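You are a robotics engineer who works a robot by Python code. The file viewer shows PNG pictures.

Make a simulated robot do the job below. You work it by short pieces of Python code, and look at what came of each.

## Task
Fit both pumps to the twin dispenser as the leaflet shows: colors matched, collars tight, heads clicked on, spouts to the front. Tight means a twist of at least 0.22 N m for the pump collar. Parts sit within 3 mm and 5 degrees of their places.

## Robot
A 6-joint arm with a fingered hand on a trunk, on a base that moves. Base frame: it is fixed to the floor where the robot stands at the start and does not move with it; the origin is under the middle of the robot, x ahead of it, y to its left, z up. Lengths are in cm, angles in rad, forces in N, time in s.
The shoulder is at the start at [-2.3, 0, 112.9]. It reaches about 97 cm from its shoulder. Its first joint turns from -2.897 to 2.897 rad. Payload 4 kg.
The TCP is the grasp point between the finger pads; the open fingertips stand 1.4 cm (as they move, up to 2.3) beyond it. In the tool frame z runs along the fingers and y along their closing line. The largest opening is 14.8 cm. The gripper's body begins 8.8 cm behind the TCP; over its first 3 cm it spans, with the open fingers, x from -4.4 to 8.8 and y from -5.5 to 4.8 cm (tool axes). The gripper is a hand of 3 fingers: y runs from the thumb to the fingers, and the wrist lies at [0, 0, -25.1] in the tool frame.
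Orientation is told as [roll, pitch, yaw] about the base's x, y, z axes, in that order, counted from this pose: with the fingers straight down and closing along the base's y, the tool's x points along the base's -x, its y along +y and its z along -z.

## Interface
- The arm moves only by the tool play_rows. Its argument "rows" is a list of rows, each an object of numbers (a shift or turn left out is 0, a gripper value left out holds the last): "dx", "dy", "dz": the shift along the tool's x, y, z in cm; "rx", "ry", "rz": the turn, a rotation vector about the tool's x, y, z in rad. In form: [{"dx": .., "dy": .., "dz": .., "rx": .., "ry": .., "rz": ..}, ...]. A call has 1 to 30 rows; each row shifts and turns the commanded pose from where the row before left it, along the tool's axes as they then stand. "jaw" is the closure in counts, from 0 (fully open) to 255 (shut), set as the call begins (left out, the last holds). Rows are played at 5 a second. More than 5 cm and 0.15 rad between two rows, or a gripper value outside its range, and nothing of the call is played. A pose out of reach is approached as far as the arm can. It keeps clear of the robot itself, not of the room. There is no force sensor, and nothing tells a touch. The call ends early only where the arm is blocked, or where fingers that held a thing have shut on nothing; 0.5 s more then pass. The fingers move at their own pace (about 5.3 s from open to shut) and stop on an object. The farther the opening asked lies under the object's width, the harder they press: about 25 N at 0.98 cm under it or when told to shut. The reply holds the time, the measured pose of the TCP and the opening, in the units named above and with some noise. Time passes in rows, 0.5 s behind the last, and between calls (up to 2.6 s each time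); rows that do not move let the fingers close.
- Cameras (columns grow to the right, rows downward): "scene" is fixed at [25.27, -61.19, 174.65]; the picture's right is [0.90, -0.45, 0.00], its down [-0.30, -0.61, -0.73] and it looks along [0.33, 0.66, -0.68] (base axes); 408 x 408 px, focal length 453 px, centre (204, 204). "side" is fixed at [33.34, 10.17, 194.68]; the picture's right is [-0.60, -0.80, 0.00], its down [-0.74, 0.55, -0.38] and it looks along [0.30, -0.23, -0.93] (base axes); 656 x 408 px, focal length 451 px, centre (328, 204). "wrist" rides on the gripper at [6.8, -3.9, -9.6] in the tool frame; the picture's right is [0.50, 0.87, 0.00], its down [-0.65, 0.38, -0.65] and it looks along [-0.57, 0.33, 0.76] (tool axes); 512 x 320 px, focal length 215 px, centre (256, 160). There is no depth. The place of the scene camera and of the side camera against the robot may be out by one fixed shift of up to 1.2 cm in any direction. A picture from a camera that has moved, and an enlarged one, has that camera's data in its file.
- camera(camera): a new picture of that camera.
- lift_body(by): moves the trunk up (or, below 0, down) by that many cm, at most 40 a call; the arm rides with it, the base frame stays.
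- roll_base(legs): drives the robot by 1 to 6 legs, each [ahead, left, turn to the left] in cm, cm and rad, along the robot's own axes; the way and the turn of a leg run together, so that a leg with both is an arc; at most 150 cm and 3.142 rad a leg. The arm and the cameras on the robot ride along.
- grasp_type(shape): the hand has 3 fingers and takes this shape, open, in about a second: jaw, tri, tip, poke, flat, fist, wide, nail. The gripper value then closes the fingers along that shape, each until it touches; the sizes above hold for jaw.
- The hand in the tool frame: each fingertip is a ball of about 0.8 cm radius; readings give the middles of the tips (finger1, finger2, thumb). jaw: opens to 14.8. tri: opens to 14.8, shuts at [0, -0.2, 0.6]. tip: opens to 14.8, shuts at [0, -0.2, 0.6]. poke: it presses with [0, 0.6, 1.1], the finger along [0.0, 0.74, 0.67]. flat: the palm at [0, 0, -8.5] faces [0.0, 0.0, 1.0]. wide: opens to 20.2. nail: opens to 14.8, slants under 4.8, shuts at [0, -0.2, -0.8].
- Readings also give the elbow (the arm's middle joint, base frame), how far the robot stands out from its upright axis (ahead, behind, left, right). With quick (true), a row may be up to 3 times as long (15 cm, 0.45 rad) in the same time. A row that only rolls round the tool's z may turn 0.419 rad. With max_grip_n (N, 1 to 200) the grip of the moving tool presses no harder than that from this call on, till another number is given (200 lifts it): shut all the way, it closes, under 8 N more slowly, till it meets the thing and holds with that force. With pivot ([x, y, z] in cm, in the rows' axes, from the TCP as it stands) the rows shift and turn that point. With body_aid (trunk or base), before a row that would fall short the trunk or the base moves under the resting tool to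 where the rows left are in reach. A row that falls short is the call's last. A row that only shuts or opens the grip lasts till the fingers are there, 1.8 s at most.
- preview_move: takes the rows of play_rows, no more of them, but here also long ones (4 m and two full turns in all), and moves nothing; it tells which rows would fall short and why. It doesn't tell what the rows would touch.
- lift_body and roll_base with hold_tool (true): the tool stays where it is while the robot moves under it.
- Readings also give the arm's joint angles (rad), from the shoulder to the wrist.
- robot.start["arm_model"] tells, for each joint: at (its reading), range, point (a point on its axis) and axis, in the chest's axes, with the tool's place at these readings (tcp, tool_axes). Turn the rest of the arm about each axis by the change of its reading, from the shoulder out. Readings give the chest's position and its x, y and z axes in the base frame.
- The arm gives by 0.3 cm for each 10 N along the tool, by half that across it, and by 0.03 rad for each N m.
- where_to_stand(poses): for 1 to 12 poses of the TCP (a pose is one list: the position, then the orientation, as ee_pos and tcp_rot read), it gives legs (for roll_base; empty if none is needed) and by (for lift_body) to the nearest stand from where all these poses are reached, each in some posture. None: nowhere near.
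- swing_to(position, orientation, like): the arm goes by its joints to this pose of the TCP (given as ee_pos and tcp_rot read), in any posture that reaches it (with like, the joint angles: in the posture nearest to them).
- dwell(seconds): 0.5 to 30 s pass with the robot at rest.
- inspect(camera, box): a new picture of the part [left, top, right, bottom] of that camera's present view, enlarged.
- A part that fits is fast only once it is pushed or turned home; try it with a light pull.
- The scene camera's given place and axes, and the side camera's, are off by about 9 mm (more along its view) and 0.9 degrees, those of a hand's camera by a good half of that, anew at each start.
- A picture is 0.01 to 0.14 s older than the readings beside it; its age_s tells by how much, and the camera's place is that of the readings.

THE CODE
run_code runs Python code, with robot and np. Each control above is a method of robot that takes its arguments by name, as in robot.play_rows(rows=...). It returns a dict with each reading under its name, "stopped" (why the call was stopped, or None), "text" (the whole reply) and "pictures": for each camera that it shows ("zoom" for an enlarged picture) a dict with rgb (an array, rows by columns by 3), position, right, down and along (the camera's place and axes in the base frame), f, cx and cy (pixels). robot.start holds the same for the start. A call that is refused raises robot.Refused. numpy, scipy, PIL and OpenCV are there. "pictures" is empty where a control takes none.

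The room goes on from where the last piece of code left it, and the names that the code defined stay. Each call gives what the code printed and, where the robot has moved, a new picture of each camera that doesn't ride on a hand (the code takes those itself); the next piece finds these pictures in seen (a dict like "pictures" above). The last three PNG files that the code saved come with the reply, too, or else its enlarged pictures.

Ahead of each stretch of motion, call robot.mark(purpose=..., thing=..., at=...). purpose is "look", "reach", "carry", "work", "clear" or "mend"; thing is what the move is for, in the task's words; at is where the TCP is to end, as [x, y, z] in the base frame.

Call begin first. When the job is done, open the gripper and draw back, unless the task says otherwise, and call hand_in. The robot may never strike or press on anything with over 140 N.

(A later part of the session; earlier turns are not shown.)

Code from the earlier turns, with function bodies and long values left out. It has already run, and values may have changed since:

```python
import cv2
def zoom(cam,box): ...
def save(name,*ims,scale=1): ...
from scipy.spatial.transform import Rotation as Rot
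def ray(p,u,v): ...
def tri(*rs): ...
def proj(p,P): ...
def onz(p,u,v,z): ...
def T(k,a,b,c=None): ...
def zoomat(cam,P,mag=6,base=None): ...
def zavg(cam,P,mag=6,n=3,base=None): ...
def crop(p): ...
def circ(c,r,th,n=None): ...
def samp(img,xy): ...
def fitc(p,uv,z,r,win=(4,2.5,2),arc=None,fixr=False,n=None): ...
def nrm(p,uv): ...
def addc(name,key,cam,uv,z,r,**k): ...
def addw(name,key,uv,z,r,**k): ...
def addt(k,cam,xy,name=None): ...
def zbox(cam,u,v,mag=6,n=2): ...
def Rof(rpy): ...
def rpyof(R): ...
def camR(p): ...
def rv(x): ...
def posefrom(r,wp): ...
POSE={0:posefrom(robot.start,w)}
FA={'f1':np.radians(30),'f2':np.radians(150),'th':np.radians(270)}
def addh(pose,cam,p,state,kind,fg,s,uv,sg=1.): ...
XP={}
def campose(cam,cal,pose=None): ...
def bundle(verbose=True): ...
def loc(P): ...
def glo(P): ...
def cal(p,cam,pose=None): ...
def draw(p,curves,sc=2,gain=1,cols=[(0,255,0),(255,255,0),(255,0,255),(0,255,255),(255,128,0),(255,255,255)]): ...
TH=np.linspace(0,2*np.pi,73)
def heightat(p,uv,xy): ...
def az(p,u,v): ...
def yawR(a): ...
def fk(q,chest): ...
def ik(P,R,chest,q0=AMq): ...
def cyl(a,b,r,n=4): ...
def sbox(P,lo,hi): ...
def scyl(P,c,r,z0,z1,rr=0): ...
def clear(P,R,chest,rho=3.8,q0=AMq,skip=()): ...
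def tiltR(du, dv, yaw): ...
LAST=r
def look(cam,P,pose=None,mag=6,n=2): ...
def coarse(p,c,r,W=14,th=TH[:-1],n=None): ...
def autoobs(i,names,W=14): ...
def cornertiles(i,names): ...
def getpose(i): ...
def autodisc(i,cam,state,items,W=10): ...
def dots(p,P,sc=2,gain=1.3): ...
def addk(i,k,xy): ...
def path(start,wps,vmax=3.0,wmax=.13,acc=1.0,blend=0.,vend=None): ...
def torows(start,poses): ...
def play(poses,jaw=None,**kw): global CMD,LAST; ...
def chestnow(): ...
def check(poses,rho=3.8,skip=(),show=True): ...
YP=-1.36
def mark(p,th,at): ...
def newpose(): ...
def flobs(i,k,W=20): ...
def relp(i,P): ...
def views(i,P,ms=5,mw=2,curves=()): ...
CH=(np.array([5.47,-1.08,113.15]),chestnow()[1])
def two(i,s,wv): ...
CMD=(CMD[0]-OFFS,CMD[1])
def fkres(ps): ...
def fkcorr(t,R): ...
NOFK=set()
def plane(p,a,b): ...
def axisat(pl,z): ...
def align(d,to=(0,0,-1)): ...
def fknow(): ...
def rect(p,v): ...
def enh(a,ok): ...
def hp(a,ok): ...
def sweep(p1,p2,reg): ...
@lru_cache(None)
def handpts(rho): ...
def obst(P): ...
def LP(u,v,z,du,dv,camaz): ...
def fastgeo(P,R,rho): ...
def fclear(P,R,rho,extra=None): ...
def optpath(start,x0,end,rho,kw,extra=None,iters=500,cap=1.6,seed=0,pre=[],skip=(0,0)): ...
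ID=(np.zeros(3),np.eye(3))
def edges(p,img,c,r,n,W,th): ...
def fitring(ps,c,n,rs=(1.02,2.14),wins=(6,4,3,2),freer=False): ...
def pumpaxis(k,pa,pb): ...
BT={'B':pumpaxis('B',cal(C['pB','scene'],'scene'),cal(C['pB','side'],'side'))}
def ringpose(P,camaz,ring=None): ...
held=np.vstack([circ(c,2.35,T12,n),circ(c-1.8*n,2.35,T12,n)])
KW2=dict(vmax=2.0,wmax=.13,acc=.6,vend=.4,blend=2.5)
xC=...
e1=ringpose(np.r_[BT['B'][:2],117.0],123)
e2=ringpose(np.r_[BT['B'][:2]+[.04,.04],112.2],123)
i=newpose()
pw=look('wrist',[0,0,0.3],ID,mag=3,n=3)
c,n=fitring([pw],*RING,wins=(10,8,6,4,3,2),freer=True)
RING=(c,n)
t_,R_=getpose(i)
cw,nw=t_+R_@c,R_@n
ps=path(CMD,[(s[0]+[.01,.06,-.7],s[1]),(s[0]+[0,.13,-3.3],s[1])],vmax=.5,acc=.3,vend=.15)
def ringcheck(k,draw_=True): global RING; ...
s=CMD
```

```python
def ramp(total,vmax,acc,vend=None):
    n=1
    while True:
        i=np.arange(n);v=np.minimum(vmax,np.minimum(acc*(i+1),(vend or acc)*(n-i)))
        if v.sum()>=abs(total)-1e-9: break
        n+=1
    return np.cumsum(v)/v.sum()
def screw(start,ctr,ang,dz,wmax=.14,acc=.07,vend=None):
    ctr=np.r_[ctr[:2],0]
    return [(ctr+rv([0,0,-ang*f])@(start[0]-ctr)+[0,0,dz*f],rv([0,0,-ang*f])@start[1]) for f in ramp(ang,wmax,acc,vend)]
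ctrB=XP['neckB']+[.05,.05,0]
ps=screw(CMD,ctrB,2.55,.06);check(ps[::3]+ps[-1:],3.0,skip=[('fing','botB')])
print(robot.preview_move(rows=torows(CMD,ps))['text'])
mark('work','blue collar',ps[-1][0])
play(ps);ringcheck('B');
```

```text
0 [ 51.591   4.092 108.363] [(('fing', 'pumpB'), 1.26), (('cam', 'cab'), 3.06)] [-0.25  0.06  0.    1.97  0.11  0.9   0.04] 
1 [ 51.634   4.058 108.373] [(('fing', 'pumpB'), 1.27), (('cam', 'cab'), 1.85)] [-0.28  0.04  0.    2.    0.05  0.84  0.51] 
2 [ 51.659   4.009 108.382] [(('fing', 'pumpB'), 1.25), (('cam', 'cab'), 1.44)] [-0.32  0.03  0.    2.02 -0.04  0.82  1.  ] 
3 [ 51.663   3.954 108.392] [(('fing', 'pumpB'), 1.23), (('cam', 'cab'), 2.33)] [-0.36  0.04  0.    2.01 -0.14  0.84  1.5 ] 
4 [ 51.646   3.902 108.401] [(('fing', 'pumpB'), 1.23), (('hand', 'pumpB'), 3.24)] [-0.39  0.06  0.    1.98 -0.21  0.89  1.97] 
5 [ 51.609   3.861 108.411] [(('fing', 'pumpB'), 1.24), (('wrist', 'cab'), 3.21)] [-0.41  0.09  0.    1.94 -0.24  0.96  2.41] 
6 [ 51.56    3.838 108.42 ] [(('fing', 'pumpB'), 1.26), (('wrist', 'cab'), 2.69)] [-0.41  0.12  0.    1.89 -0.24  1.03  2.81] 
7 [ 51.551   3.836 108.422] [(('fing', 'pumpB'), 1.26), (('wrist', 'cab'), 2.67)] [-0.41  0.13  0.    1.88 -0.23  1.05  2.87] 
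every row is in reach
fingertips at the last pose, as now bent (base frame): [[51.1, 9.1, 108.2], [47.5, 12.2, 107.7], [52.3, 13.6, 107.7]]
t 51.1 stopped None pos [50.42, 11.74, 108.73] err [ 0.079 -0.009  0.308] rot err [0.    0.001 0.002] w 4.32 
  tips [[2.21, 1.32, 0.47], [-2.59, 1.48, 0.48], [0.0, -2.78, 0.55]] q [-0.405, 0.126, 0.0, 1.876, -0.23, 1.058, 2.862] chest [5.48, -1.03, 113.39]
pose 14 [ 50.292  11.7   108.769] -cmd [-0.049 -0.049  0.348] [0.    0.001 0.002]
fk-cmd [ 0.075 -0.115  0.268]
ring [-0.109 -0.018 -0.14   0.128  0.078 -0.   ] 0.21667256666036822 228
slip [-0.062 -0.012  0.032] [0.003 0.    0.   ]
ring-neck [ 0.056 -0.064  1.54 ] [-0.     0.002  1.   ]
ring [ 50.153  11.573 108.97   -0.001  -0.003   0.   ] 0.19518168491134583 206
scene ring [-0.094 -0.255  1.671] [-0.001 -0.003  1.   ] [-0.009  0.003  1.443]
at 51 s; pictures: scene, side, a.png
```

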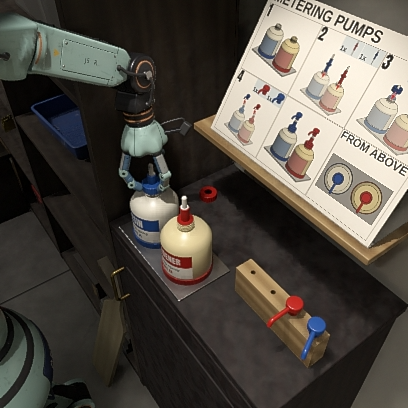

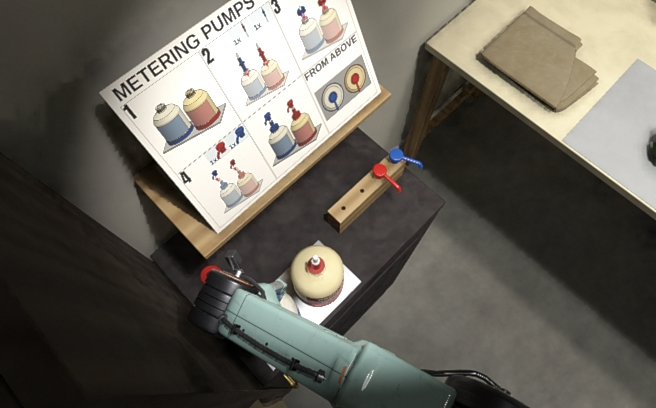

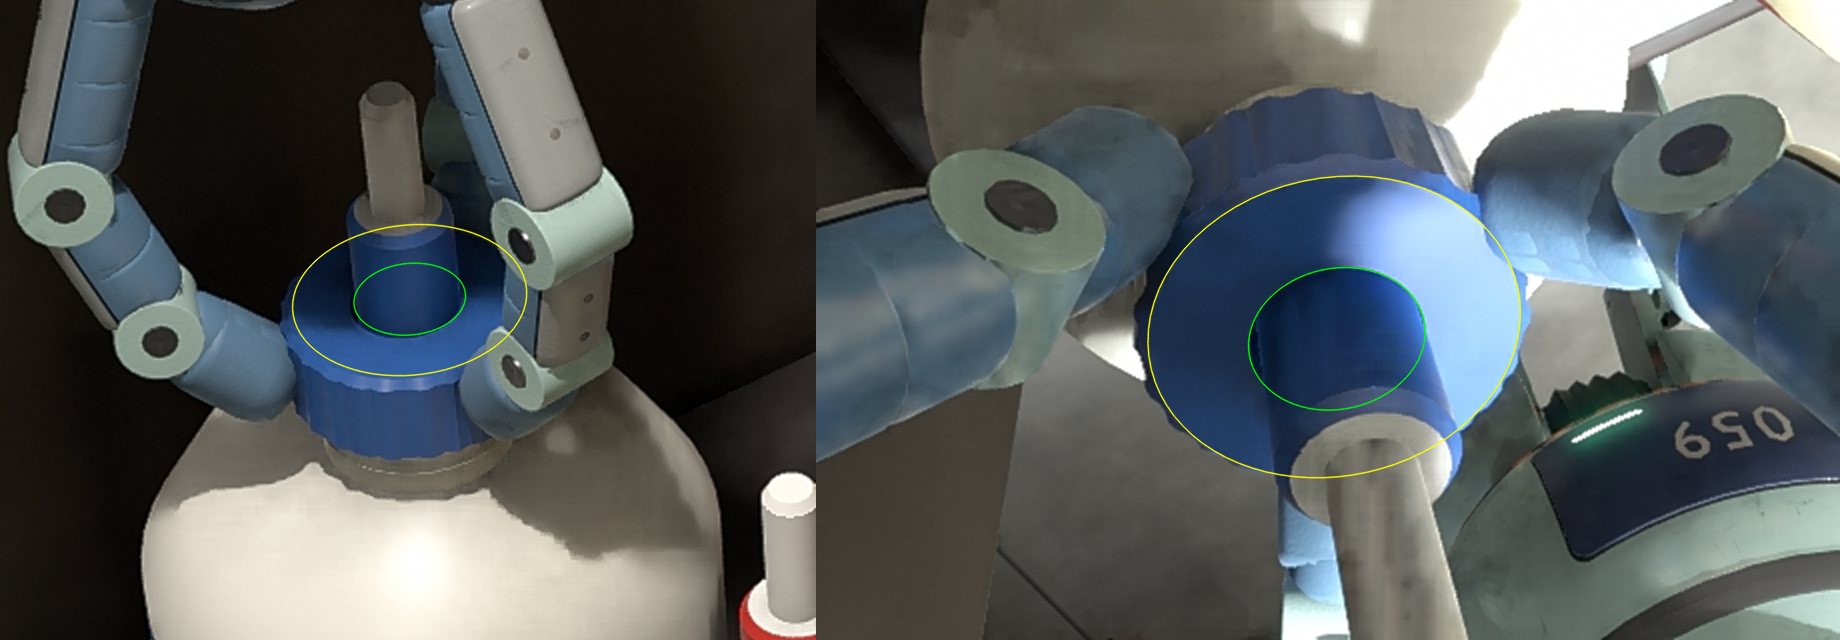

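```python
def yawof(R): return np.arctan2(-R[0,1],R[1,1])
def windback(P,ang,first=.2):
    up=align(CMD[1][:,2])@CMD[1];tilt=Rot.from_matrix(up@CMD[1].T).magnitude()
    if tilt>.01:
        a=(np.array(P),rv([0,0,first])@up);ps=path(CMD,[a],vmax=3,wmax=.14,acc=3)
        return ps+screw(a,P,-(ang-first),0,wmax=.41,acc=.25,vend=.14)
    return [(CMD[0]+(P-CMD[0])*f,rv([0,0,ang*f])@CMD[1]) for f in ramp(ang,.41,.2,.14)]
P=np.r_[XP['neckB'][:2]+[.03,.07],108.35]
ps=windback(P,5.58);print(len(ps),check(ps,3.7,show=False));print(ik(*ps[-1],CH,np.r_[LAST['joint angles'][:6],-2.8])[0])
pv=robot.preview_move(rows=torows(CMD,ps))['text'];print(pv);assert 'every row' in pv
mark('work','blue collar',P)
play([CMD],jaw=155);play(ps)
print(fknow()[0]-XP['neckB'])
play([CMD],jaw=255,max_grip_n=12)
def twist():
    R=fk(LAST['joint angles'],CH)[1];return Rot.from_matrix(R@CMD[1].T).as_rotvec()[2]
print('twist',twist())
RING=(np.array([0,0,-.35]),np.array([0,0,-1.]));i0,_,_=ringcheck('B')
```

```text
17 0.72
[-0.323  0.111  0.     1.889 -0.048  1.02  -2.892]
every row is in reach
fingertips at the last pose, as now bent (base frame): [[49.2, 9.5, 107.8], [48.5, 14.2, 107.8], [53.0, 12.1, 107.8]]
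t 52.0 stopped None pos [50.35, 11.64, 108.48] err [ 0.009 -0.109  0.058] rot err [-0.003  0.001 -0.   ] w 5.9 
  tips [[3.03, 1.81, 0.54], [-3.19, 1.88, 0.55], [0.01, -3.71, 0.55]] q [-0.405, 0.129, 0.0, 1.878, -0.234, 1.054, 2.866] chest [5.51, -1.05, 113.39]
t 55.9 stopped None pos [50.38, 11.72, 108.27] err [ 0.104 -0.178 -0.08 ] rot err [ 0.001 -0.002  0.   ] w 5.67 
  tips [[3.28, 1.85, 0.57], [-3.26, 1.78, 0.58], [0.01, -3.71, 0.55]] q [-0.318, 0.113, 0.0, 1.895, -0.049, 1.009, -2.896] chest [5.52, -1.05, 113.39]
[ 0.093 -0.073  0.915]
t 57.6 stopped None pos [50.38, 11.74, 108.24] err [ 0.104 -0.158 -0.11 ] rot err [ 0.001 -0.002  0.   ] w 3.94 
  tips [[2.46, 1.4, 0.58], [-2.38, 1.41, 0.5], [-0.03, -2.73, 0.58]] q [-0.319, 0.112, 0.0, 1.895, -0.049, 1.009, -2.894] chest [5.58, -0.89, 113.24]
twist -0.0007758876140159224
pose 15 [ 50.249  11.762 108.18 ] -cmd [-0.027 -0.137 -0.17 ] [-0.    -0.002  0.   ]
fk-cmd [ 0.056 -0.101 -0.091]
ring [-0.011  0.044 -0.618  0.006 -0.002 -0.   ] 0.23598341386000765 220
slip [-0.011  0.044 -0.268] [ 0.006 -0.002  0.   ]
ring-neck [ 0.012 -0.036  1.552] [ 0.001 -0.006  1.   ]
ring [ 49.048   8.442 111.681  -0.033   0.05   -0.   ] 0.6357029487531187 184
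scene ring [-1.198 -3.386  4.382] [-0.033  0.05   0.998] [-0.083  0.027  1.36 ]
at 58 s; pictures: scene, side, a.png
```

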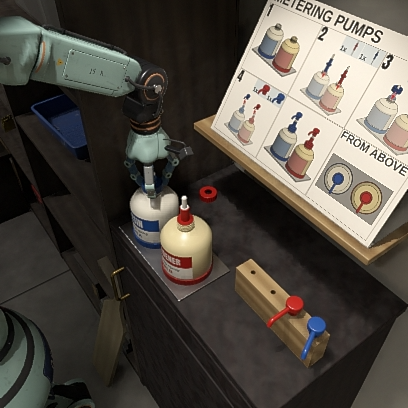

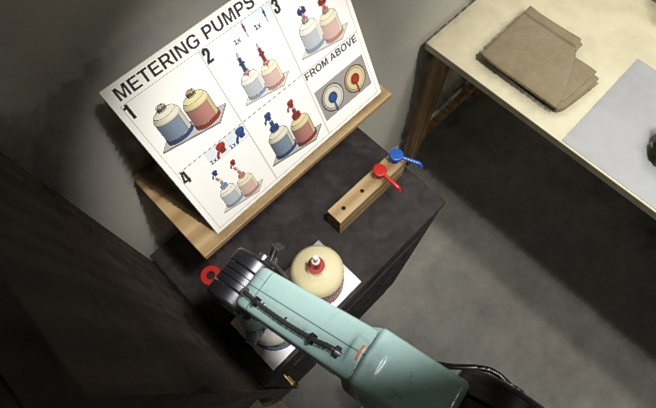

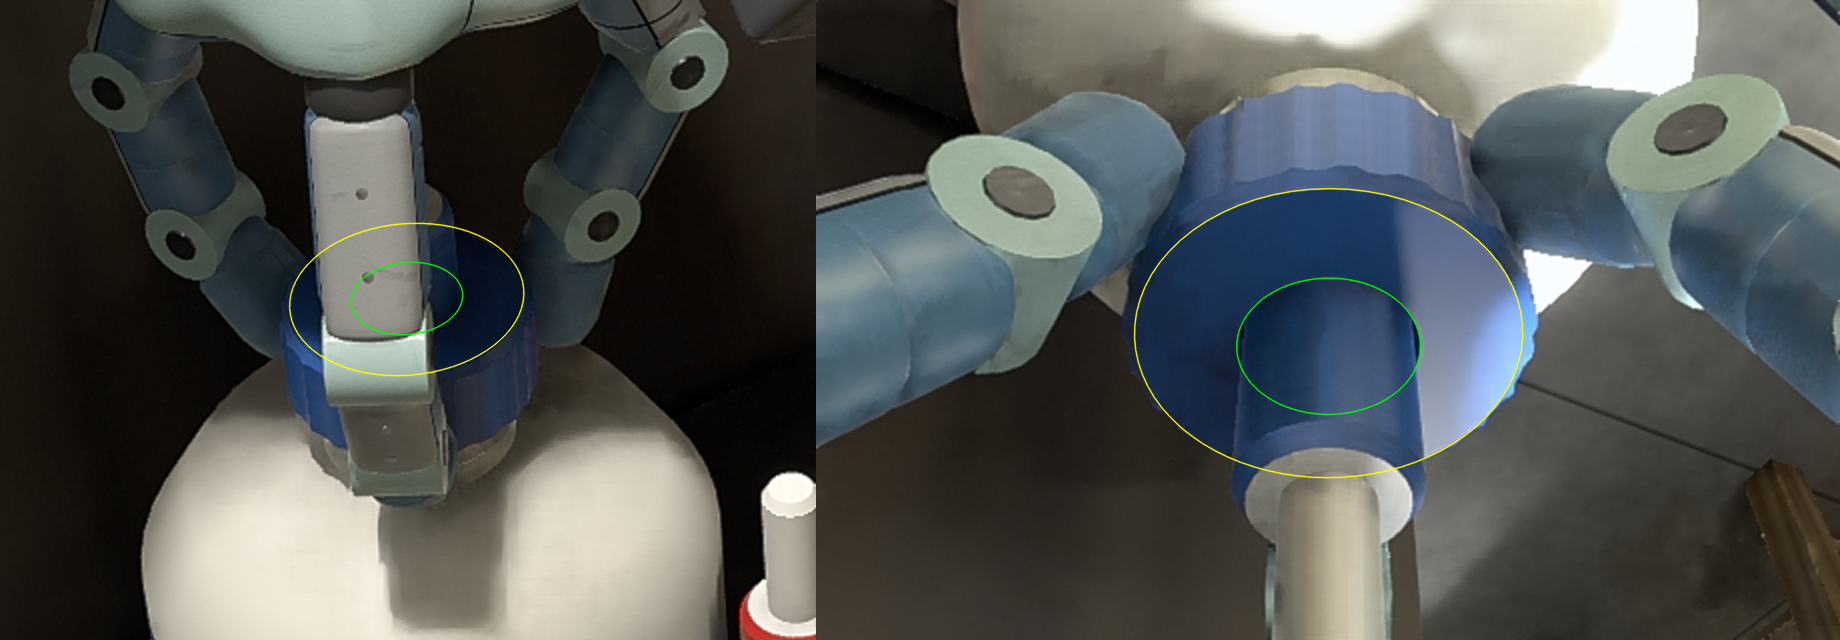

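```python
KN={}
def knurl(tag):
    pw=look('wrist',[0,0,0.3],ID,mag=3,n=3);c,n=RING
    th=np.radians(np.arange(-75,15,.25));ds=np.linspace(-.05,1.7,60)
    P=np.stack([c+2.27*np.stack([np.cos(th),np.sin(th),0*th],1)+[0,0,d] for d in ds]);KN[tag]=samp(pw['rgb'].astype(float),proj(pw,P));return KN[tag]
knurl('a')
ps=screw(CMD,CMD[0],5.7,-.36,wmax=.36,acc=.18,vend=.12);print(len(ps))
mark('work','blue collar',ps[-1][0])
try: play(ps)
except robot.Refused as e: print('refused',e)
else:
    print('twist',twist());ringcheck('B');knurl('b');save('b.png',np.vstack([KN['a'],KN['b']]),scale=3)
```

```text
18
t 61.7 stopped None pos [50.36, 11.72, 107.93] err [ 0.084 -0.178 -0.06 ] rot err [ 0.001 -0.003 -0.008] w 3.94 
  tips [[2.26, 1.43, 0.63], [-2.51, 1.3, 0.45], [-0.03, -2.73, 0.58]] q [-0.316, 0.113, 0.0, 1.902, -0.045, 0.998, 2.806] chest [5.62, -0.87, 113.25]
twist -0.005573725187775559
pose 16 [ 50.309  11.777 107.891] -cmd [ 0.033 -0.121 -0.099] [ 0.001 -0.003 -0.007]
fk-cmd [ 0.054 -0.132  0.002]
ring [-0.029  0.005 -0.598  0.005 -0.015 -0.   ] 0.36725099947834555 219
slip [-0.018 -0.039  0.021] [-0.001 -0.013  0.   ]
ring-neck [ 0.054 -0.04   1.257] [0.012 0.005 1.   ]
ring [ 50.154  11.584 108.586   0.006  -0.001  -0.   ] 0.27583506870944285 190
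scene ring [-0.092 -0.244  1.287] [ 0.006 -0.001  1.   ] [-0.011  0.004  1.067]
at 62 s; pictures: scene, side, a.png, b.png
```

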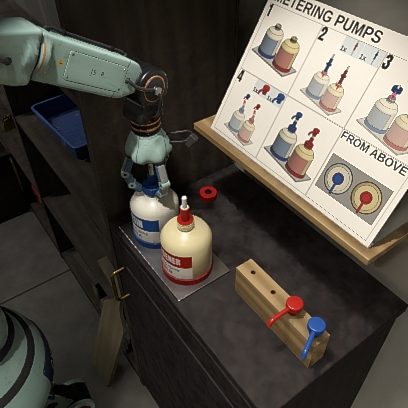

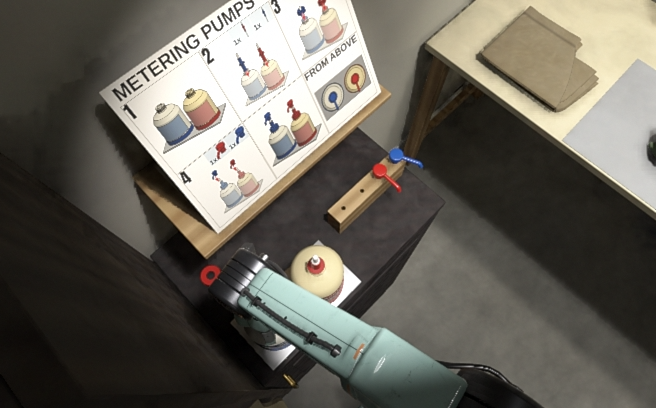

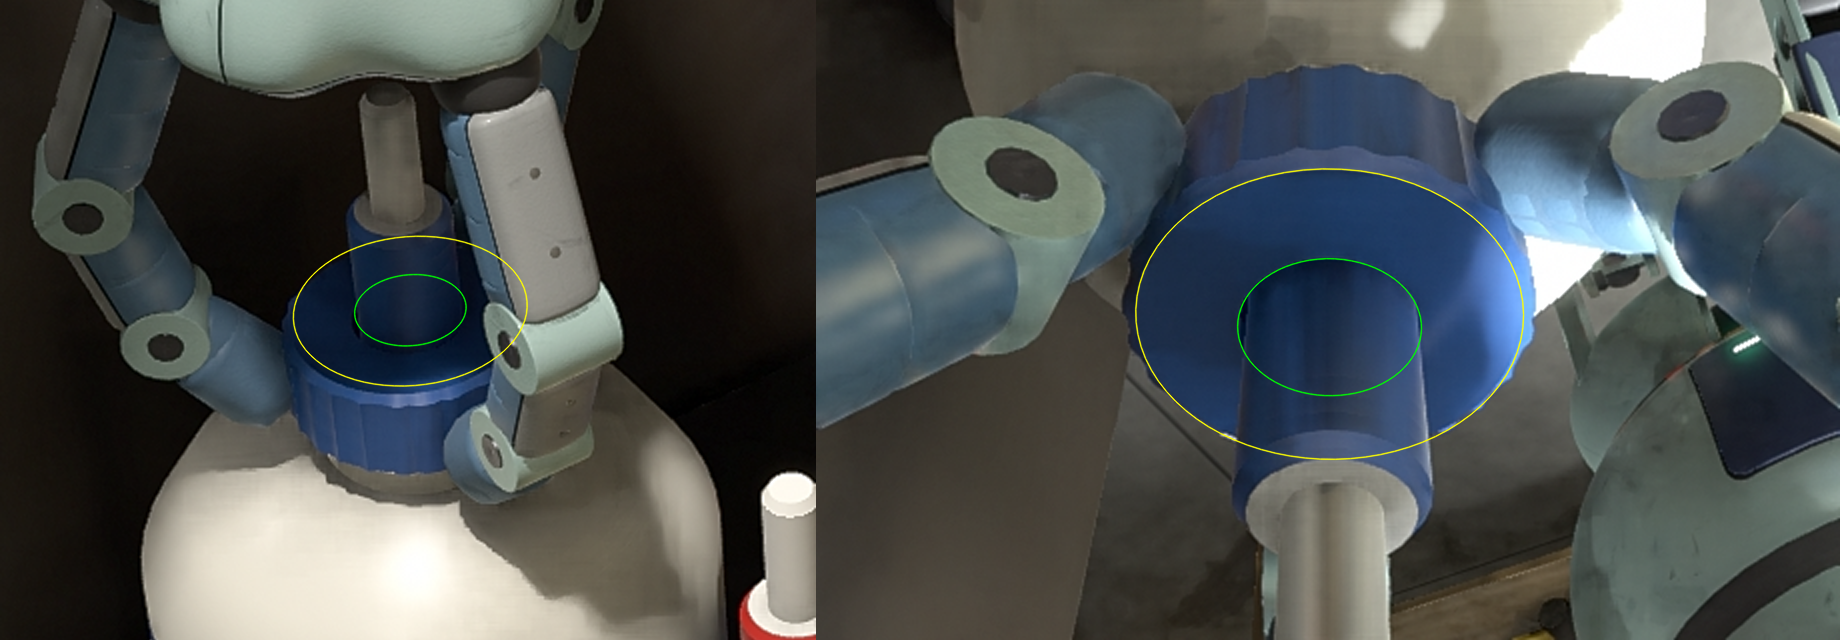

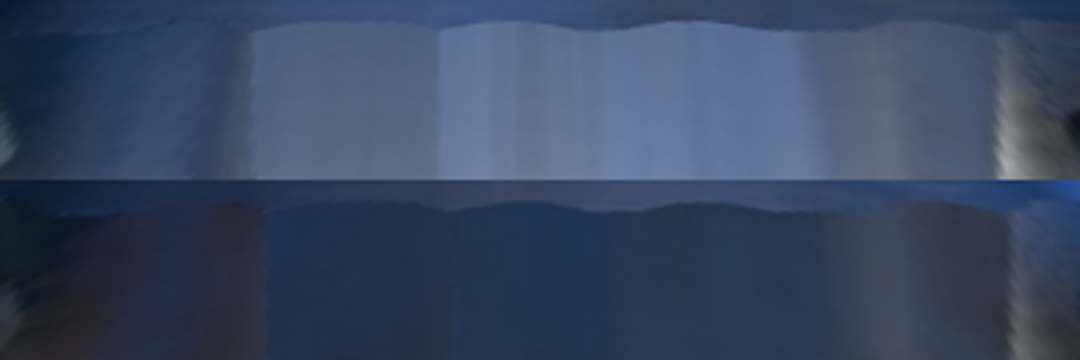

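```python
P=np.r_[CMD[0][:2]+[-.03,.04],108.1]
ps=windback(P,5.4)
mark('work','blue collar',P)
play([CMD],jaw=158);play(ps)
play([CMD],jaw=255,max_grip_n=16);print('twist',twist());knurl('a')
ps=screw(CMD,CMD[0],4.2,-.27,wmax=.34,acc=.18,vend=.06)
mark('work','blue collar',ps[-1][0])
play(ps);print('twist',twist());RING=(np.array([0,0,-.25]),np.array([0,0,-1.]));ringcheck('B');knurl('b');save('b.png',np.vstack([KN['a'],KN['b']]),scale=3)
```

```text
t 62.8 stopped None pos [50.14, 11.84, 108.05] err [-0.136 -0.058  0.06 ] rot err [ 0.002 -0.002 -0.002] w 5.79 
  tips [[3.01, 1.75, 0.63], [-3.22, 1.8, 0.56], [0.05, -3.66, 0.61]] q [-0.318, 0.112, 0.0, 1.902, -0.045, 1.004, 2.803] chest [5.55, -0.89, 113.24]
t 66.2 stopped None pos [50.3, 11.85, 108.16] err [ 0.054 -0.088  0.06 ] rot err [-0.004  0.003  0.004] w 5.65 
  tips [[3.01, 1.75, 0.63], [-3.22, 1.8, 0.56], [0.04, -3.57, 0.58]] q [-0.319, 0.113, 0.0, 1.894, -0.051, 1.014, -2.599] chest [5.55, -0.88, 113.24]
t 67.5 stopped None pos [50.28, 11.68, 108.14] err [ 0.034 -0.258  0.04 ] rot err [-0.001  0.002  0.   ] w 4.27 
  tips [[2.31, 1.35, 0.53], [-2.38, 1.47, 0.48], [-0.11, -2.77, 0.5]] q [-0.319, 0.113, 0.0, 1.895, -0.051, 1.012, -2.594] chest [5.55, -0.89, 113.24]
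twist 0.0003240161930771278
t 71.2 stopped None pos [50.22, 11.75, 107.87] err [-0.026 -0.188  0.04 ] rot err [-0.002 -0.003 -0.002] w 4.23 
  tips [[2.42, 1.36, 0.6], [-2.34, 1.41, 0.48], [-0.11, -2.77, 0.5]] q [-0.318, 0.115, 0.0, 1.902, -0.049, 1.0, 1.604] chest [5.57, -0.85, 113.24]
twist 0.0006464238184316046
pose 17 [ 50.205  11.684 107.888] -cmd [-0.042 -0.254  0.058] [-0.001 -0.002 -0.001]
fk-cmd [ 0.032 -0.175  0.078]
ring [ 0.028 -0.086 -0.285  0.007 -0.001  0.   ] 0.20242127224104403 221
slip [ 0.028 -0.086 -0.035] [ 0.007 -0.001  0.   ]
ring-neck [ 0.008 -0.     0.887] [0.004 0.004 1.   ]
ring [ 50.17   11.568 108.344  -0.017   0.001   0.   ] 0.2724760196643882 180
scene ring [-0.076 -0.26   1.044] [-0.017  0.001  1.   ] [ 0.008 -0.003  0.815]
at 71 s; pictures: scene, side, a.png, b.png
```

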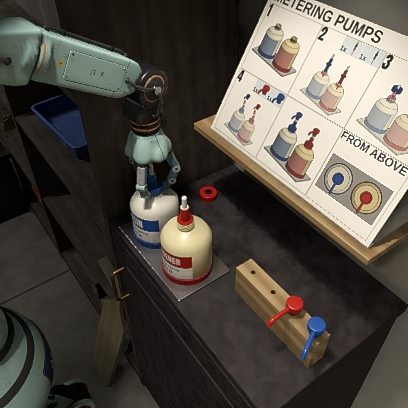

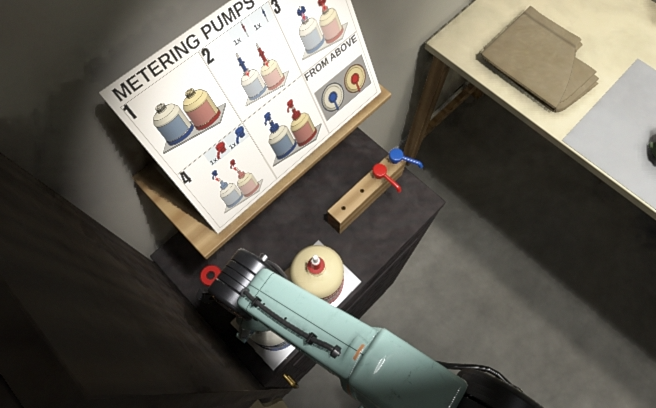

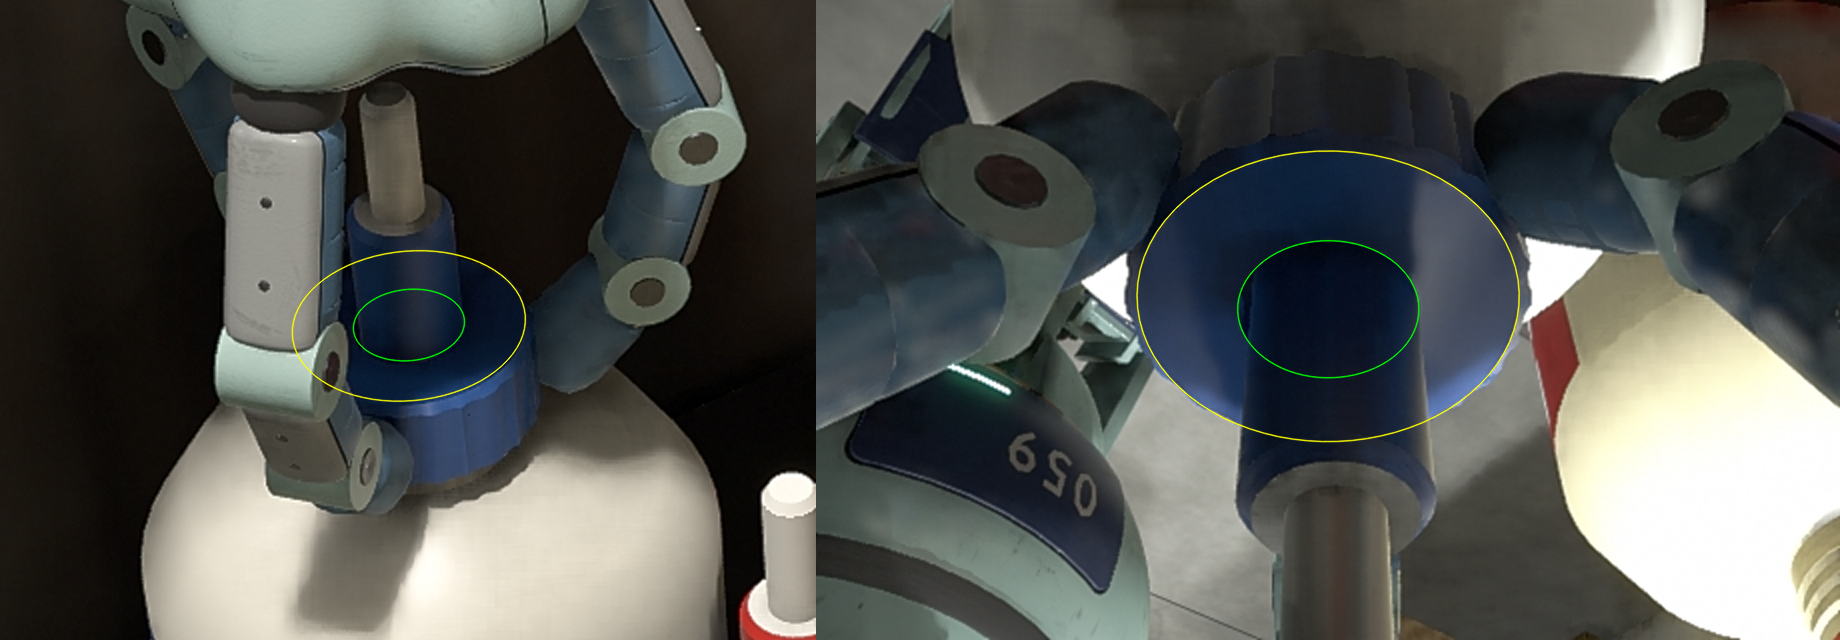

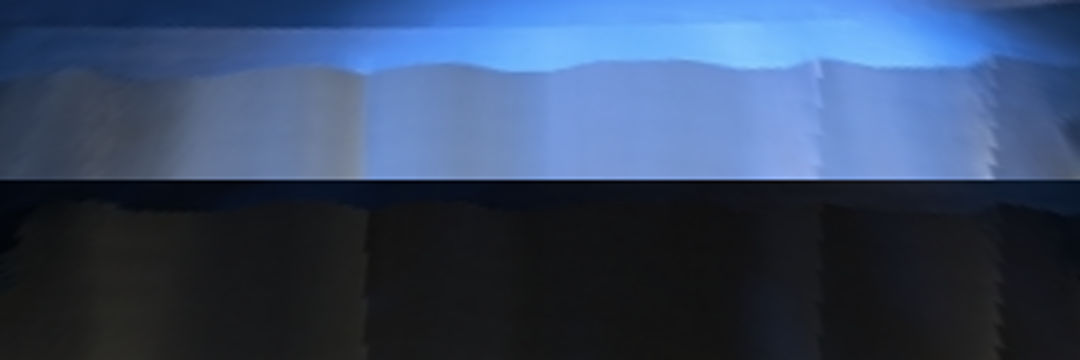

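```python
def kn_show(tags):
    save('b.png',np.vstack([np.clip(KN[k]/KN[k].mean()*100,0,255) for k in tags]),scale=3)
def tighten(a,tag,dz=None):
    ps=screw(CMD,CMD[0],a,-a*.064 if dz is None else dz,wmax=.09,acc=.06,vend=.04);mark('work',THING,ps[-1][0]);play(ps);print('twist',twist());knurl(tag)
THING='blue collar'
PL0=look('scene',XP['plFR'],n=2)
tighten(.32,'c');kn_show('bc')
```

```text
t 72.4 stopped None pos [50.22, 11.75, 107.85] err [-0.026 -0.188  0.04 ] rot err [ 0.002 -0.006  0.004] w 4.24 
  tips [[2.29, 1.33, 0.58], [-2.44, 1.27, 0.57], [-0.11, -2.77, 0.5]] q [-0.318, 0.113, 0.0, 1.906, -0.047, 0.993, 1.916] chest [5.55, -0.89, 113.24]
twist 0.007645472125932467
at 72 s; pictures: scene, side, b.png
```

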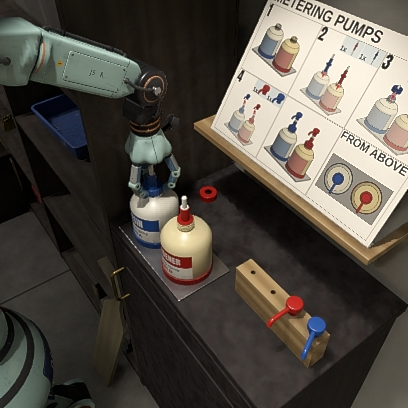

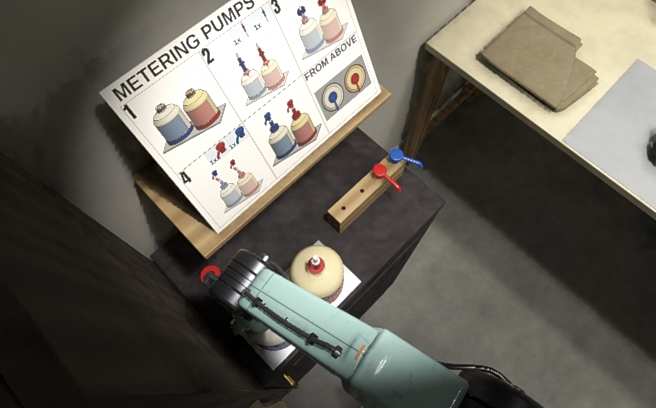

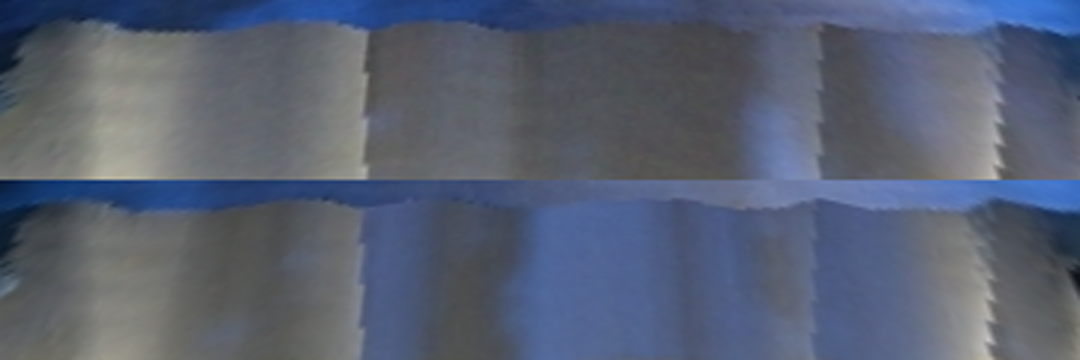

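```python
tighten(.22,'d');kn_show('bcd')
def moved():
    p=look('scene',XP['plFR'],n=2);g=lambda q:q['rgb'].mean(-1).astype(np.float32)[150:260,150:260]
    print('plate corner shift px',cv2.phaseCorrelate(g(PL0),g(p),cv2.createHanningWindow((110,110),cv2.CV_32F)),p['cx']-PL0['cx'],p['cy']-PL0['cy'])
moved()
```

```text
t 73.6 stopped None pos [50.2, 11.86, 107.85] err [-0.046 -0.078  0.055] rot err [-0.006 -0.003  0.01 ] w 4.18 
  tips [[2.62, 1.1, 0.64], [-2.24, 1.54, 0.56], [-0.07, -2.73, 0.45]] q [-0.323, 0.115, 0.0, 1.904, -0.056, 0.998, 2.14] chest [5.53, -0.91, 113.24]
twist 0.013472599570269316
plate corner shift px ((0.008905996943852301, 0.01068527829576027), 0.9928668192360136) 0.0 0.0
at 74 s; pictures: scene, side, b.png
```

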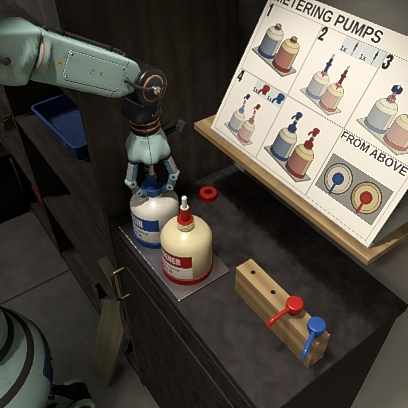

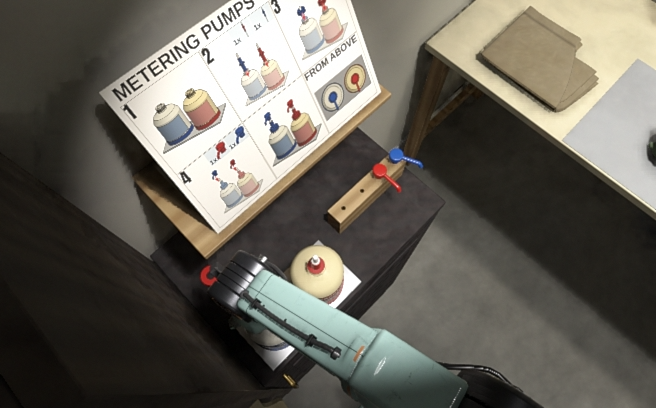

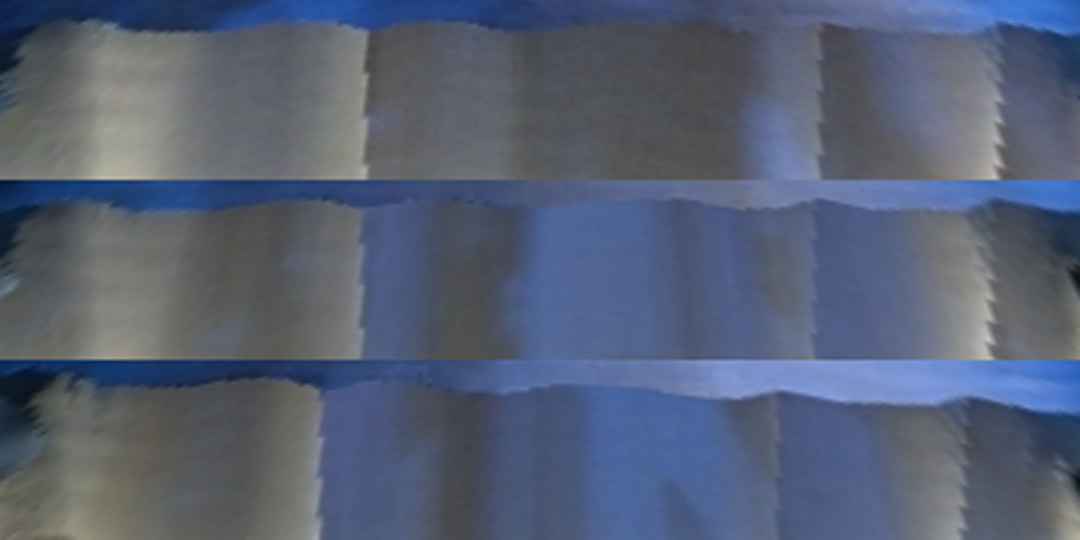

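```python
cR=loc(XP['colR']);print(cR)
def tipsat(pose,rho): return np.array([loc(pose[0]+pose[1]@np.array([rho*np.cos(a),rho*np.sin(a),.6])) for a in FA.values()])
def thumbpose(tip,wr,camaz,rho):
    P=np.array(tip,float)
    for k in range(8):
        pose=LP(*P,wr[0]-P[0],wr[1]-P[1],camaz);P=P+tip-tipsat(pose,rho)[2]
    return pose
qn=np.array(LAST['joint angles'])
for wr in[(60,8.5),(60.5,9),(61,9.3),(61,9.6)]:
  for camaz in(-33,-25):
    for rho in(2.3,3):
        hk=thumbpose([cR[0],cR[1],94.35],wr,camaz,rho);c,q,e=clear(*hk,CH,rho,qn);print('hook',wr,camaz,rho,c[:3],tipsat(hk,rho)[:,2],q[6].round(2))
for uc,vc in[(64,8),(64,8.8),(64.5,8),(64.5,8.8)]:
    wr=(60.7,9.3);camaz=-30
    de=thumbpose([uc-.2,vc,94.3],wr,camaz,2.3);g=LP(uc-.1,vc,94.2,wr[0]-uc+.1,wr[1]-vc,camaz)
    print(uc,vc,clear(*de,CH,2.3,qn)[0][:3],'\n    ',clear(*g,CH,3.7,qn)[0][:3],tipsat(g,3.1)[:,2])
```

```text
[69.168  7.141 94.209]
hook (60, 8.5) -33 2.3 [(('wrist', 'ledge'), 0.46), (('cable', 'ledge'), 0.8), (('l6', 'ledge'), 1.2)] [94.059 93.218 94.35 ] 3.18
hook (60, 8.5) -33 3 [(('wrist', 'ledge'), 0.46), (('cable', 'ledge'), 0.88), (('l6', 'ledge'), 1.19)] [94.093 92.995 94.35 ] 3.17
hook (60, 8.5) -25 2.3 [(('wrist', 'ledge'), 0.47), (('cable', 'ledge'), 0.72), (('l6', 'ledge'), 1.2)] [94.248 93.253 94.35 ] 3.06
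hook (60, 8.5) -25 3 [(('wrist', 'ledge'), 0.47), (('cable', 'ledge'), 0.77), (('l6', 'ledge'), 1.17)] [94.341 93.041 94.35 ] 3.05
hook (60.5, 9) -33 2.3 [(('cable', 'ledge'), 0.32), (('wrist', 'ledge'), 0.61), (('stub', 'ledge'), 1.0)] [94.167 93.293 94.35 ] 3.18
hook (60.5, 9) -33 3 [(('cable', 'ledge'), 0.4), (('wrist', 'ledge'), 0.6), (('stub', 'ledge'), 1.06)] [94.235 93.094 94.35 ] 3.18
hook (60.5, 9) -25 2.3 [(('cable', 'ledge'), 0.25), (('wrist', 'ledge'), 0.59), (('stub', 'ledge'), 1.01)] [94.352 93.339 94.35 ] 3.06
hook (60.5, 9) -25 3 [(('cable', 'ledge'), 0.31), (('wrist', 'ledge'), 0.57), (('wrist', 'cab'), 1.08)] [94.476 93.154 94.35 ] 3.06
hook (61, 9.3) -33 2.3 [(('cable', 'ledge'), -0.11), (('wrist', 'ledge'), 0.58), (('wrist', 'cab'), 0.8)] [94.249 93.37  94.35 ] 3.18
hook (61, 9.3) -33 3 [(('cable', 'ledge'), -0.03), (('wrist', 'ledge'), 0.58), (('wrist', 'cab'), 0.8)] [94.342 93.194 94.35 ] 3.17
hook (61, 9.3) -25 2.3 [(('cable', 'ledge'), -0.17), (('wrist', 'ledge'), 0.59), (('wrist', 'cab'), 0.78)] [94.427 93.421 94.35 ] 3.05
hook (61, 9.3) -25 3 [(('cable', 'ledge'), -0.11), (('wrist', 'ledge'), 0.56), (('wrist', 'cab'), 0.78)] [94.574 93.262 94.35 ] 3.05
hook (61, 9.6) -33 2.3 [(('cable', 'ledge'), -0.04), (('wrist', 'cab'), 0.48), (('wrist', 'ledge'), 0.82)] [94.288 93.368 94.35 ] 3.19
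hook (61, 9.6) -33 3 [(('cable', 'ledge'), -0.02), (('wrist', 'cab'), 0.48), (('wrist', 'ledge'), 0.82)] [94.393 93.191 94.35 ] 3.19
hook (61, 9.6) -25 2.3 [(('cable', 'ledge'), -0.08), (('wrist', 'cab'), 0.47), (('wrist', 'ledge'), 0.8)] [94.47  93.426 94.35 ] 3.07
hook (61, 9.6) -25 3 [(('cable', 'ledge'), -0.06), (('wrist', 'cab'), 0.47), (('wrist', 'ledge'), 0.78)] [94.629 93.268 94.35 ] 3.07
64 8 [(('wrist', 'ledge'), 0.88), (('wrist', 'cab'), 1.01), (('cable', 'ledge'), 1.23)] 
     [(('wrist', 'ledge'), 0.77), (('cable', 'ledge'), 1.01), (('wrist', 'cab'), 1.02)] [93.766 93.183 93.868]
64 8.8 [(('wrist', 'ledge'), 0.88), (('wrist', 'cab'), 1.06), (('cable', 'ledge'), 1.33)] 
     [(('wrist', 'ledge'), 0.76), (('wrist', 'cab'), 1.08), (('cable', 'ledge'), 1.16)] [93.667 93.232 93.916]
64.5 8 [(('wrist', 'ledge'), 0.85), (('wrist', 'cab'), 0.99), (('cable', 'ledge'), 1.14)] 
     [(('wrist', 'ledge'), 0.78), (('cable', 'ledge'), 0.93), (('wrist', 'cab'), 1.0)] [93.768 93.131 93.923]
64.5 8.8 [(('wrist', 'ledge'), 0.86), (('wrist', 'cab'), 1.05), (('cable', 'ledge'), 1.25)] 
     [(('wrist', 'ledge'), 0.76), (('wrist', 'cab'), 1.07), (('cable', 'ledge'), 1.08)] [93.668 93.18  93.972]
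at 74 s; pictures: none, as the robot has not moved
```

```python
qm=np.r_[qn[:6],-2.7]
for wr in[(59.6,8),(60,8.8),(60.2,9.1)]:
  for camaz in(-52,-60,-70):
    for rho in(2.4,):
        hk=thumbpose([cR[0],cR[1],94.35],wr,camaz,rho);c,q,e=clear(*hk,CH,rho,qm);print('hook',wr,camaz,rho,c[:4],tipsat(hk,rho)[:,2],q[6].round(2))
for uc,vc in[(63.8,7.2),(63.8,7.8),(64.3,7.2),(64.3,7.8)]:
    wr=(60.5,9.2);camaz=-60
    de=thumbpose([uc-.2,vc,94.3],wr,camaz,2.4);g=LP(uc-.1,vc,94.3,wr[0]-uc+.1,wr[1]-vc,camaz)
    print(uc,vc,clear(*de,CH,2.4,qm)[0][:4],'\n    ',clear(*g,CH,3.7,qm)[0][:4],tipsat(g,3.1)[:,2])
```

```text
hook (59.6, 8) -52 2.4 [(('wrist', 'ledge'), 0.36), (('l6', 'ledge'), 1.15), (('cable', 'ledge'), 1.48), (('stub', 'ledge'), 1.78)] [93.542 93.184 94.35 ] -2.84
hook (59.6, 8) -60 2.4 [(('wrist', 'ledge'), 0.33), (('l6', 'ledge'), 1.11), (('cable', 'ledge'), 1.57), (('stub', 'ledge'), 1.83)] [93.403 93.262 94.35 ] -2.72
hook (59.6, 8) -70 2.4 [(('wrist', 'ledge'), 0.27), (('l6', 'ledge'), 1.07), (('fing', 'cab'), 1.19), (('cable', 'ledge'), 1.67)] [93.265 93.399 94.35 ] -2.57
hook (60, 8.8) -52 2.4 [(('wrist', 'ledge'), 0.74), (('cable', 'ledge'), 0.93), (('wrist', 'cab'), 1.34), (('stub', 'ledge'), 1.34)] [93.675 93.197 94.35 ] -2.8
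hook (60, 8.8) -60 2.4 [(('wrist', 'ledge'), 0.75), (('cable', 'ledge'), 1.01), (('wrist', 'cab'), 1.36), (('stub', 'ledge'), 1.36)] [93.526 93.254 94.35 ] -2.68
hook (60, 8.8) -70 2.4 [(('wrist', 'ledge'), 0.77), (('fing', 'cab'), 1.05), (('cable', 'ledge'), 1.09), (('wrist', 'cab'), 1.39)] [93.372 93.365 94.35 ] -2.52
hook (60.2, 9.1) -52 2.4 [(('cable', 'ledge'), 0.7), (('wrist', 'ledge'), 0.9), (('wrist', 'cab'), 1.02), (('stub', 'ledge'), 1.16)] [93.731 93.209 94.35 ] -2.79
hook (60.2, 9.1) -60 2.4 [(('cable', 'ledge'), 0.77), (('wrist', 'ledge'), 0.88), (('wrist', 'cab'), 1.04), (('stub', 'ledge'), 1.18)] [93.579 93.258 94.35 ] -2.66
hook (60.2, 9.1) -70 2.4 [(('cable', 'ledge'), 0.85), (('wrist', 'ledge'), 0.87), (('fing', 'cab'), 1.0), (('wrist', 'cab'), 1.07)] [93.42  93.359 94.35 ] -2.51
63.8 7.2 [(('fing', 'botB'), 0.28), (('wrist', 'ledge'), 0.95), (('hand', 'botB'), 0.97), (('wrist', 'cab'), 1.15)] 
     [(('wrist', 'ledge'), 0.78), (('wrist', 'cab'), 1.07), (('cable', 'ledge'), 1.09), (('fing', 'cab'), 1.25)] [93.723 93.295 94.102]
63.8 7.8 [(('fing', 'botB'), 0.24), (('wrist', 'ledge'), 0.94), (('hand', 'botB'), 1.03), (('fing', 'cab'), 1.14)] 
     [(('fing', 'cab'), 0.74), (('wrist', 'ledge'), 0.77), (('wrist', 'cab'), 1.11), (('cable', 'ledge'), 1.18)] [93.658 93.358 94.101]
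64.3 7.2 [(('fing', 'botB'), 0.68), (('wrist', 'ledge'), 0.93), (('wrist', 'cab'), 1.13), (('hand', 'botB'), 1.25)] 
     [(('wrist', 'ledge'), 0.78), (('cable', 'ledge'), 0.99), (('wrist', 'cab'), 1.06), (('fing', 'cab'), 1.25)] [93.694 93.266 94.165]
64.3 7.8 [(('fing', 'botB'), 0.64), (('wrist', 'ledge'), 0.94), (('fing', 'cab'), 1.14), (('wrist', 'cab'), 1.18)] 
     [(('fing', 'cab'), 0.74), (('wrist', 'ledge'), 0.77), (('cable', 'ledge'), 1.09), (('wrist', 'cab'), 1.1)] [93.629 93.329 94.164]
at 74 s; pictures: none, as the robot has not moved
```

```python
WR=(60.15,9.05)
hk=thumbpose([cR[0],cR[1],94.35],WR,-70,2.4);preH=thumbpose([cR[0]-.1,cR[1],95.9],(59.75,9.15),-70,2.4);print(loc(hk[0]),loc(preH[0]),clear(*preH,CH,2.4,qm)[0][:4])
camaz_now=np.degrees(yawof(CMD[1])-YP)+123.2;print(camaz_now)
P=np.r_[CMD[0][:2],110.2];ang=np.radians((288-camaz_now)%360);wb=windback(P,ang);print(ang,len(wb),check(wb,3.65,show=False))
KW3=dict(vmax=1.6,wmax=.13,acc=.5,vend=.35,blend=2.5)
xH,ps=optpath(wb[-1],[(57,5,110,-2.5,0,-80),(62,6.5,103,-6,1.5,-75)],[preH],2.4,KW3,iters=600,cap=1.3,skip=(1,0))
LAST0=LAST;LAST=dict(LAST);LAST['joint angles']=qm;check(ps,2.4);LAST=LAST0
print(robot.preview_move(rows=torows(CMD,wb[3::4]+[wb[-1]]+ps+[hk]))['text'])
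```

```text
[66.734  7.574 94.283] [66.635  7.574 95.801] [(('fing', 'cab'), 0.99), (('wrist', 'cab'), 1.01), (('cable', 'ledge'), 1.09), (('wrist', 'ledge'), 1.16)]
367.83548317870464
4.889793265790642 14 0.62
4.03495476648374 [[ 56.4   3.1 110.8  -5.1   0.8 -62.2]
 [ 63.6   5.9 102.7  -9.    1.1 -73.6]]
0 [ 51.972   3.945 110.259] [(('fing', 'pumpB'), 0.49), (('fing', 'botB'), 1.09)] [-0.32  0.09  0.    1.86 -0.06  1.05 -2.76] 
1 [ 52.942   3.758 110.377] [(('fing', 'pumpB'), 0.35), (('fing', 'botB'), 1.11)] [-0.32  0.09  0.    1.86 -0.08  1.01 -2.78] 
2 [ 54.387   3.492 110.528] [(('fing', 'pumpB'), 0.84), (('fing', 'botB'), 1.19)] [-0.32  0.09  0.    1.86 -0.1   0.96 -2.81] 
3 [ 55.802   3.374 110.371] [(('fing', 'botB'), 1.37), (('fing', 'pumpB'), 1.91)] [-0.32  0.09  0.    1.87 -0.13  0.9  -2.83] 
4 [ 57.059   3.464 109.818] [(('fing', 'ledge'), 1.85), (('fing', 'botB'), 1.99)] [-0.33  0.11  0.    1.87 -0.15  0.84 -2.82] 
5 [ 58.156   3.765 108.862] [(('fing', 'ledge'), 1.83), (('fing', 'botB'), 2.41)] [-0.33  0.13  0.    1.88 -0.16  0.79 -2.79] 
6 [ 59.174   4.169 107.708] [(('fing', 'ledge'), 1.81), (('hand', 'pumpB'), 2.0)] [-0.34  0.16  0.    1.88 -0.18  0.74 -2.73] 
7 [ 60.192   4.574 106.553] [(('hand', 'ledge'), 1.71), (('fing', 'ledge'), 1.9)] [-0.34  0.19  0.    1.88 -0.2   0.69 -2.68] 
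8 [ 61.21    4.979 105.398] [(('hand', 'ledge'), 1.5), (('fing', 'botB'), 1.59)] [-0.35  0.22  0.    1.88 -0.23  0.64 -2.62] 
9 [ 62.223   5.383 104.24 ] [(('hand', 'ledge'), 1.36), (('cam', 'ledge'), 1.41)] [-0.36  0.25  0.    1.87 -0.26  0.59 -2.55] 
10 [ 63.143   5.771 103.019] [(('hand', 'ledge'), 1.33), (('fing', 'botB'), 1.57)] [-0.36  0.28  0.    1.86 -0.29  0.56 -2.5 ] 
11 [ 63.949   6.141 101.718] [(('fing', 'botB'), 1.49), (('cam', 'ledge'), 1.74)] [-0.37  0.32  0.    1.84 -0.31  0.54 -2.47] 
12 [ 64.638   6.491 100.338] [(('l6', 'ledge'), 1.64), (('fing', 'botB'), 1.76)] [-0.37  0.37  0.    1.82 -0.32  0.54 -2.47] 
13 [65.264  6.831 98.914] [(('l6', 'ledge'), 1.25), (('fing', 'cab'), 1.73)] [-0.38  0.41  0.    1.78 -0.32  0.55 -2.48] 
14 [65.812  7.128 97.669] [(('fing', 'cab'), 1.43), (('l6', 'ledge'), 1.55)] [-0.38  0.45  0.    1.75 -0.32  0.56 -2.49] 
15 [66.223  7.351 96.735] [(('fing', 'cab'), 1.21), (('wrist', 'cab'), 1.31)] [-0.38  0.48  0.    1.73 -0.32  0.56 -2.5 ] 
16 [66.498  7.5   96.113] [(('fing', 'cab'), 1.06), (('wrist', 'cab'), 1.11)] [-0.38  0.5   0.    1.71 -0.32  0.57 -2.5 ] 
17 [66.635  7.574 95.801] [(('fing', 'cab'), 0.99), (('wrist', 'cab'), 1.01)] [-0.38  0.51  0.    1.7  -0.32  0.57 -2.5 ] 
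every row is in reach
fingertips at the last pose, as now bent (base frame): [[63.7, 15.2, 93.5], [63.4, 19.9, 93.4], [67.5, 17.6, 94.6]]
at 74 s; pictures: scene, side
```

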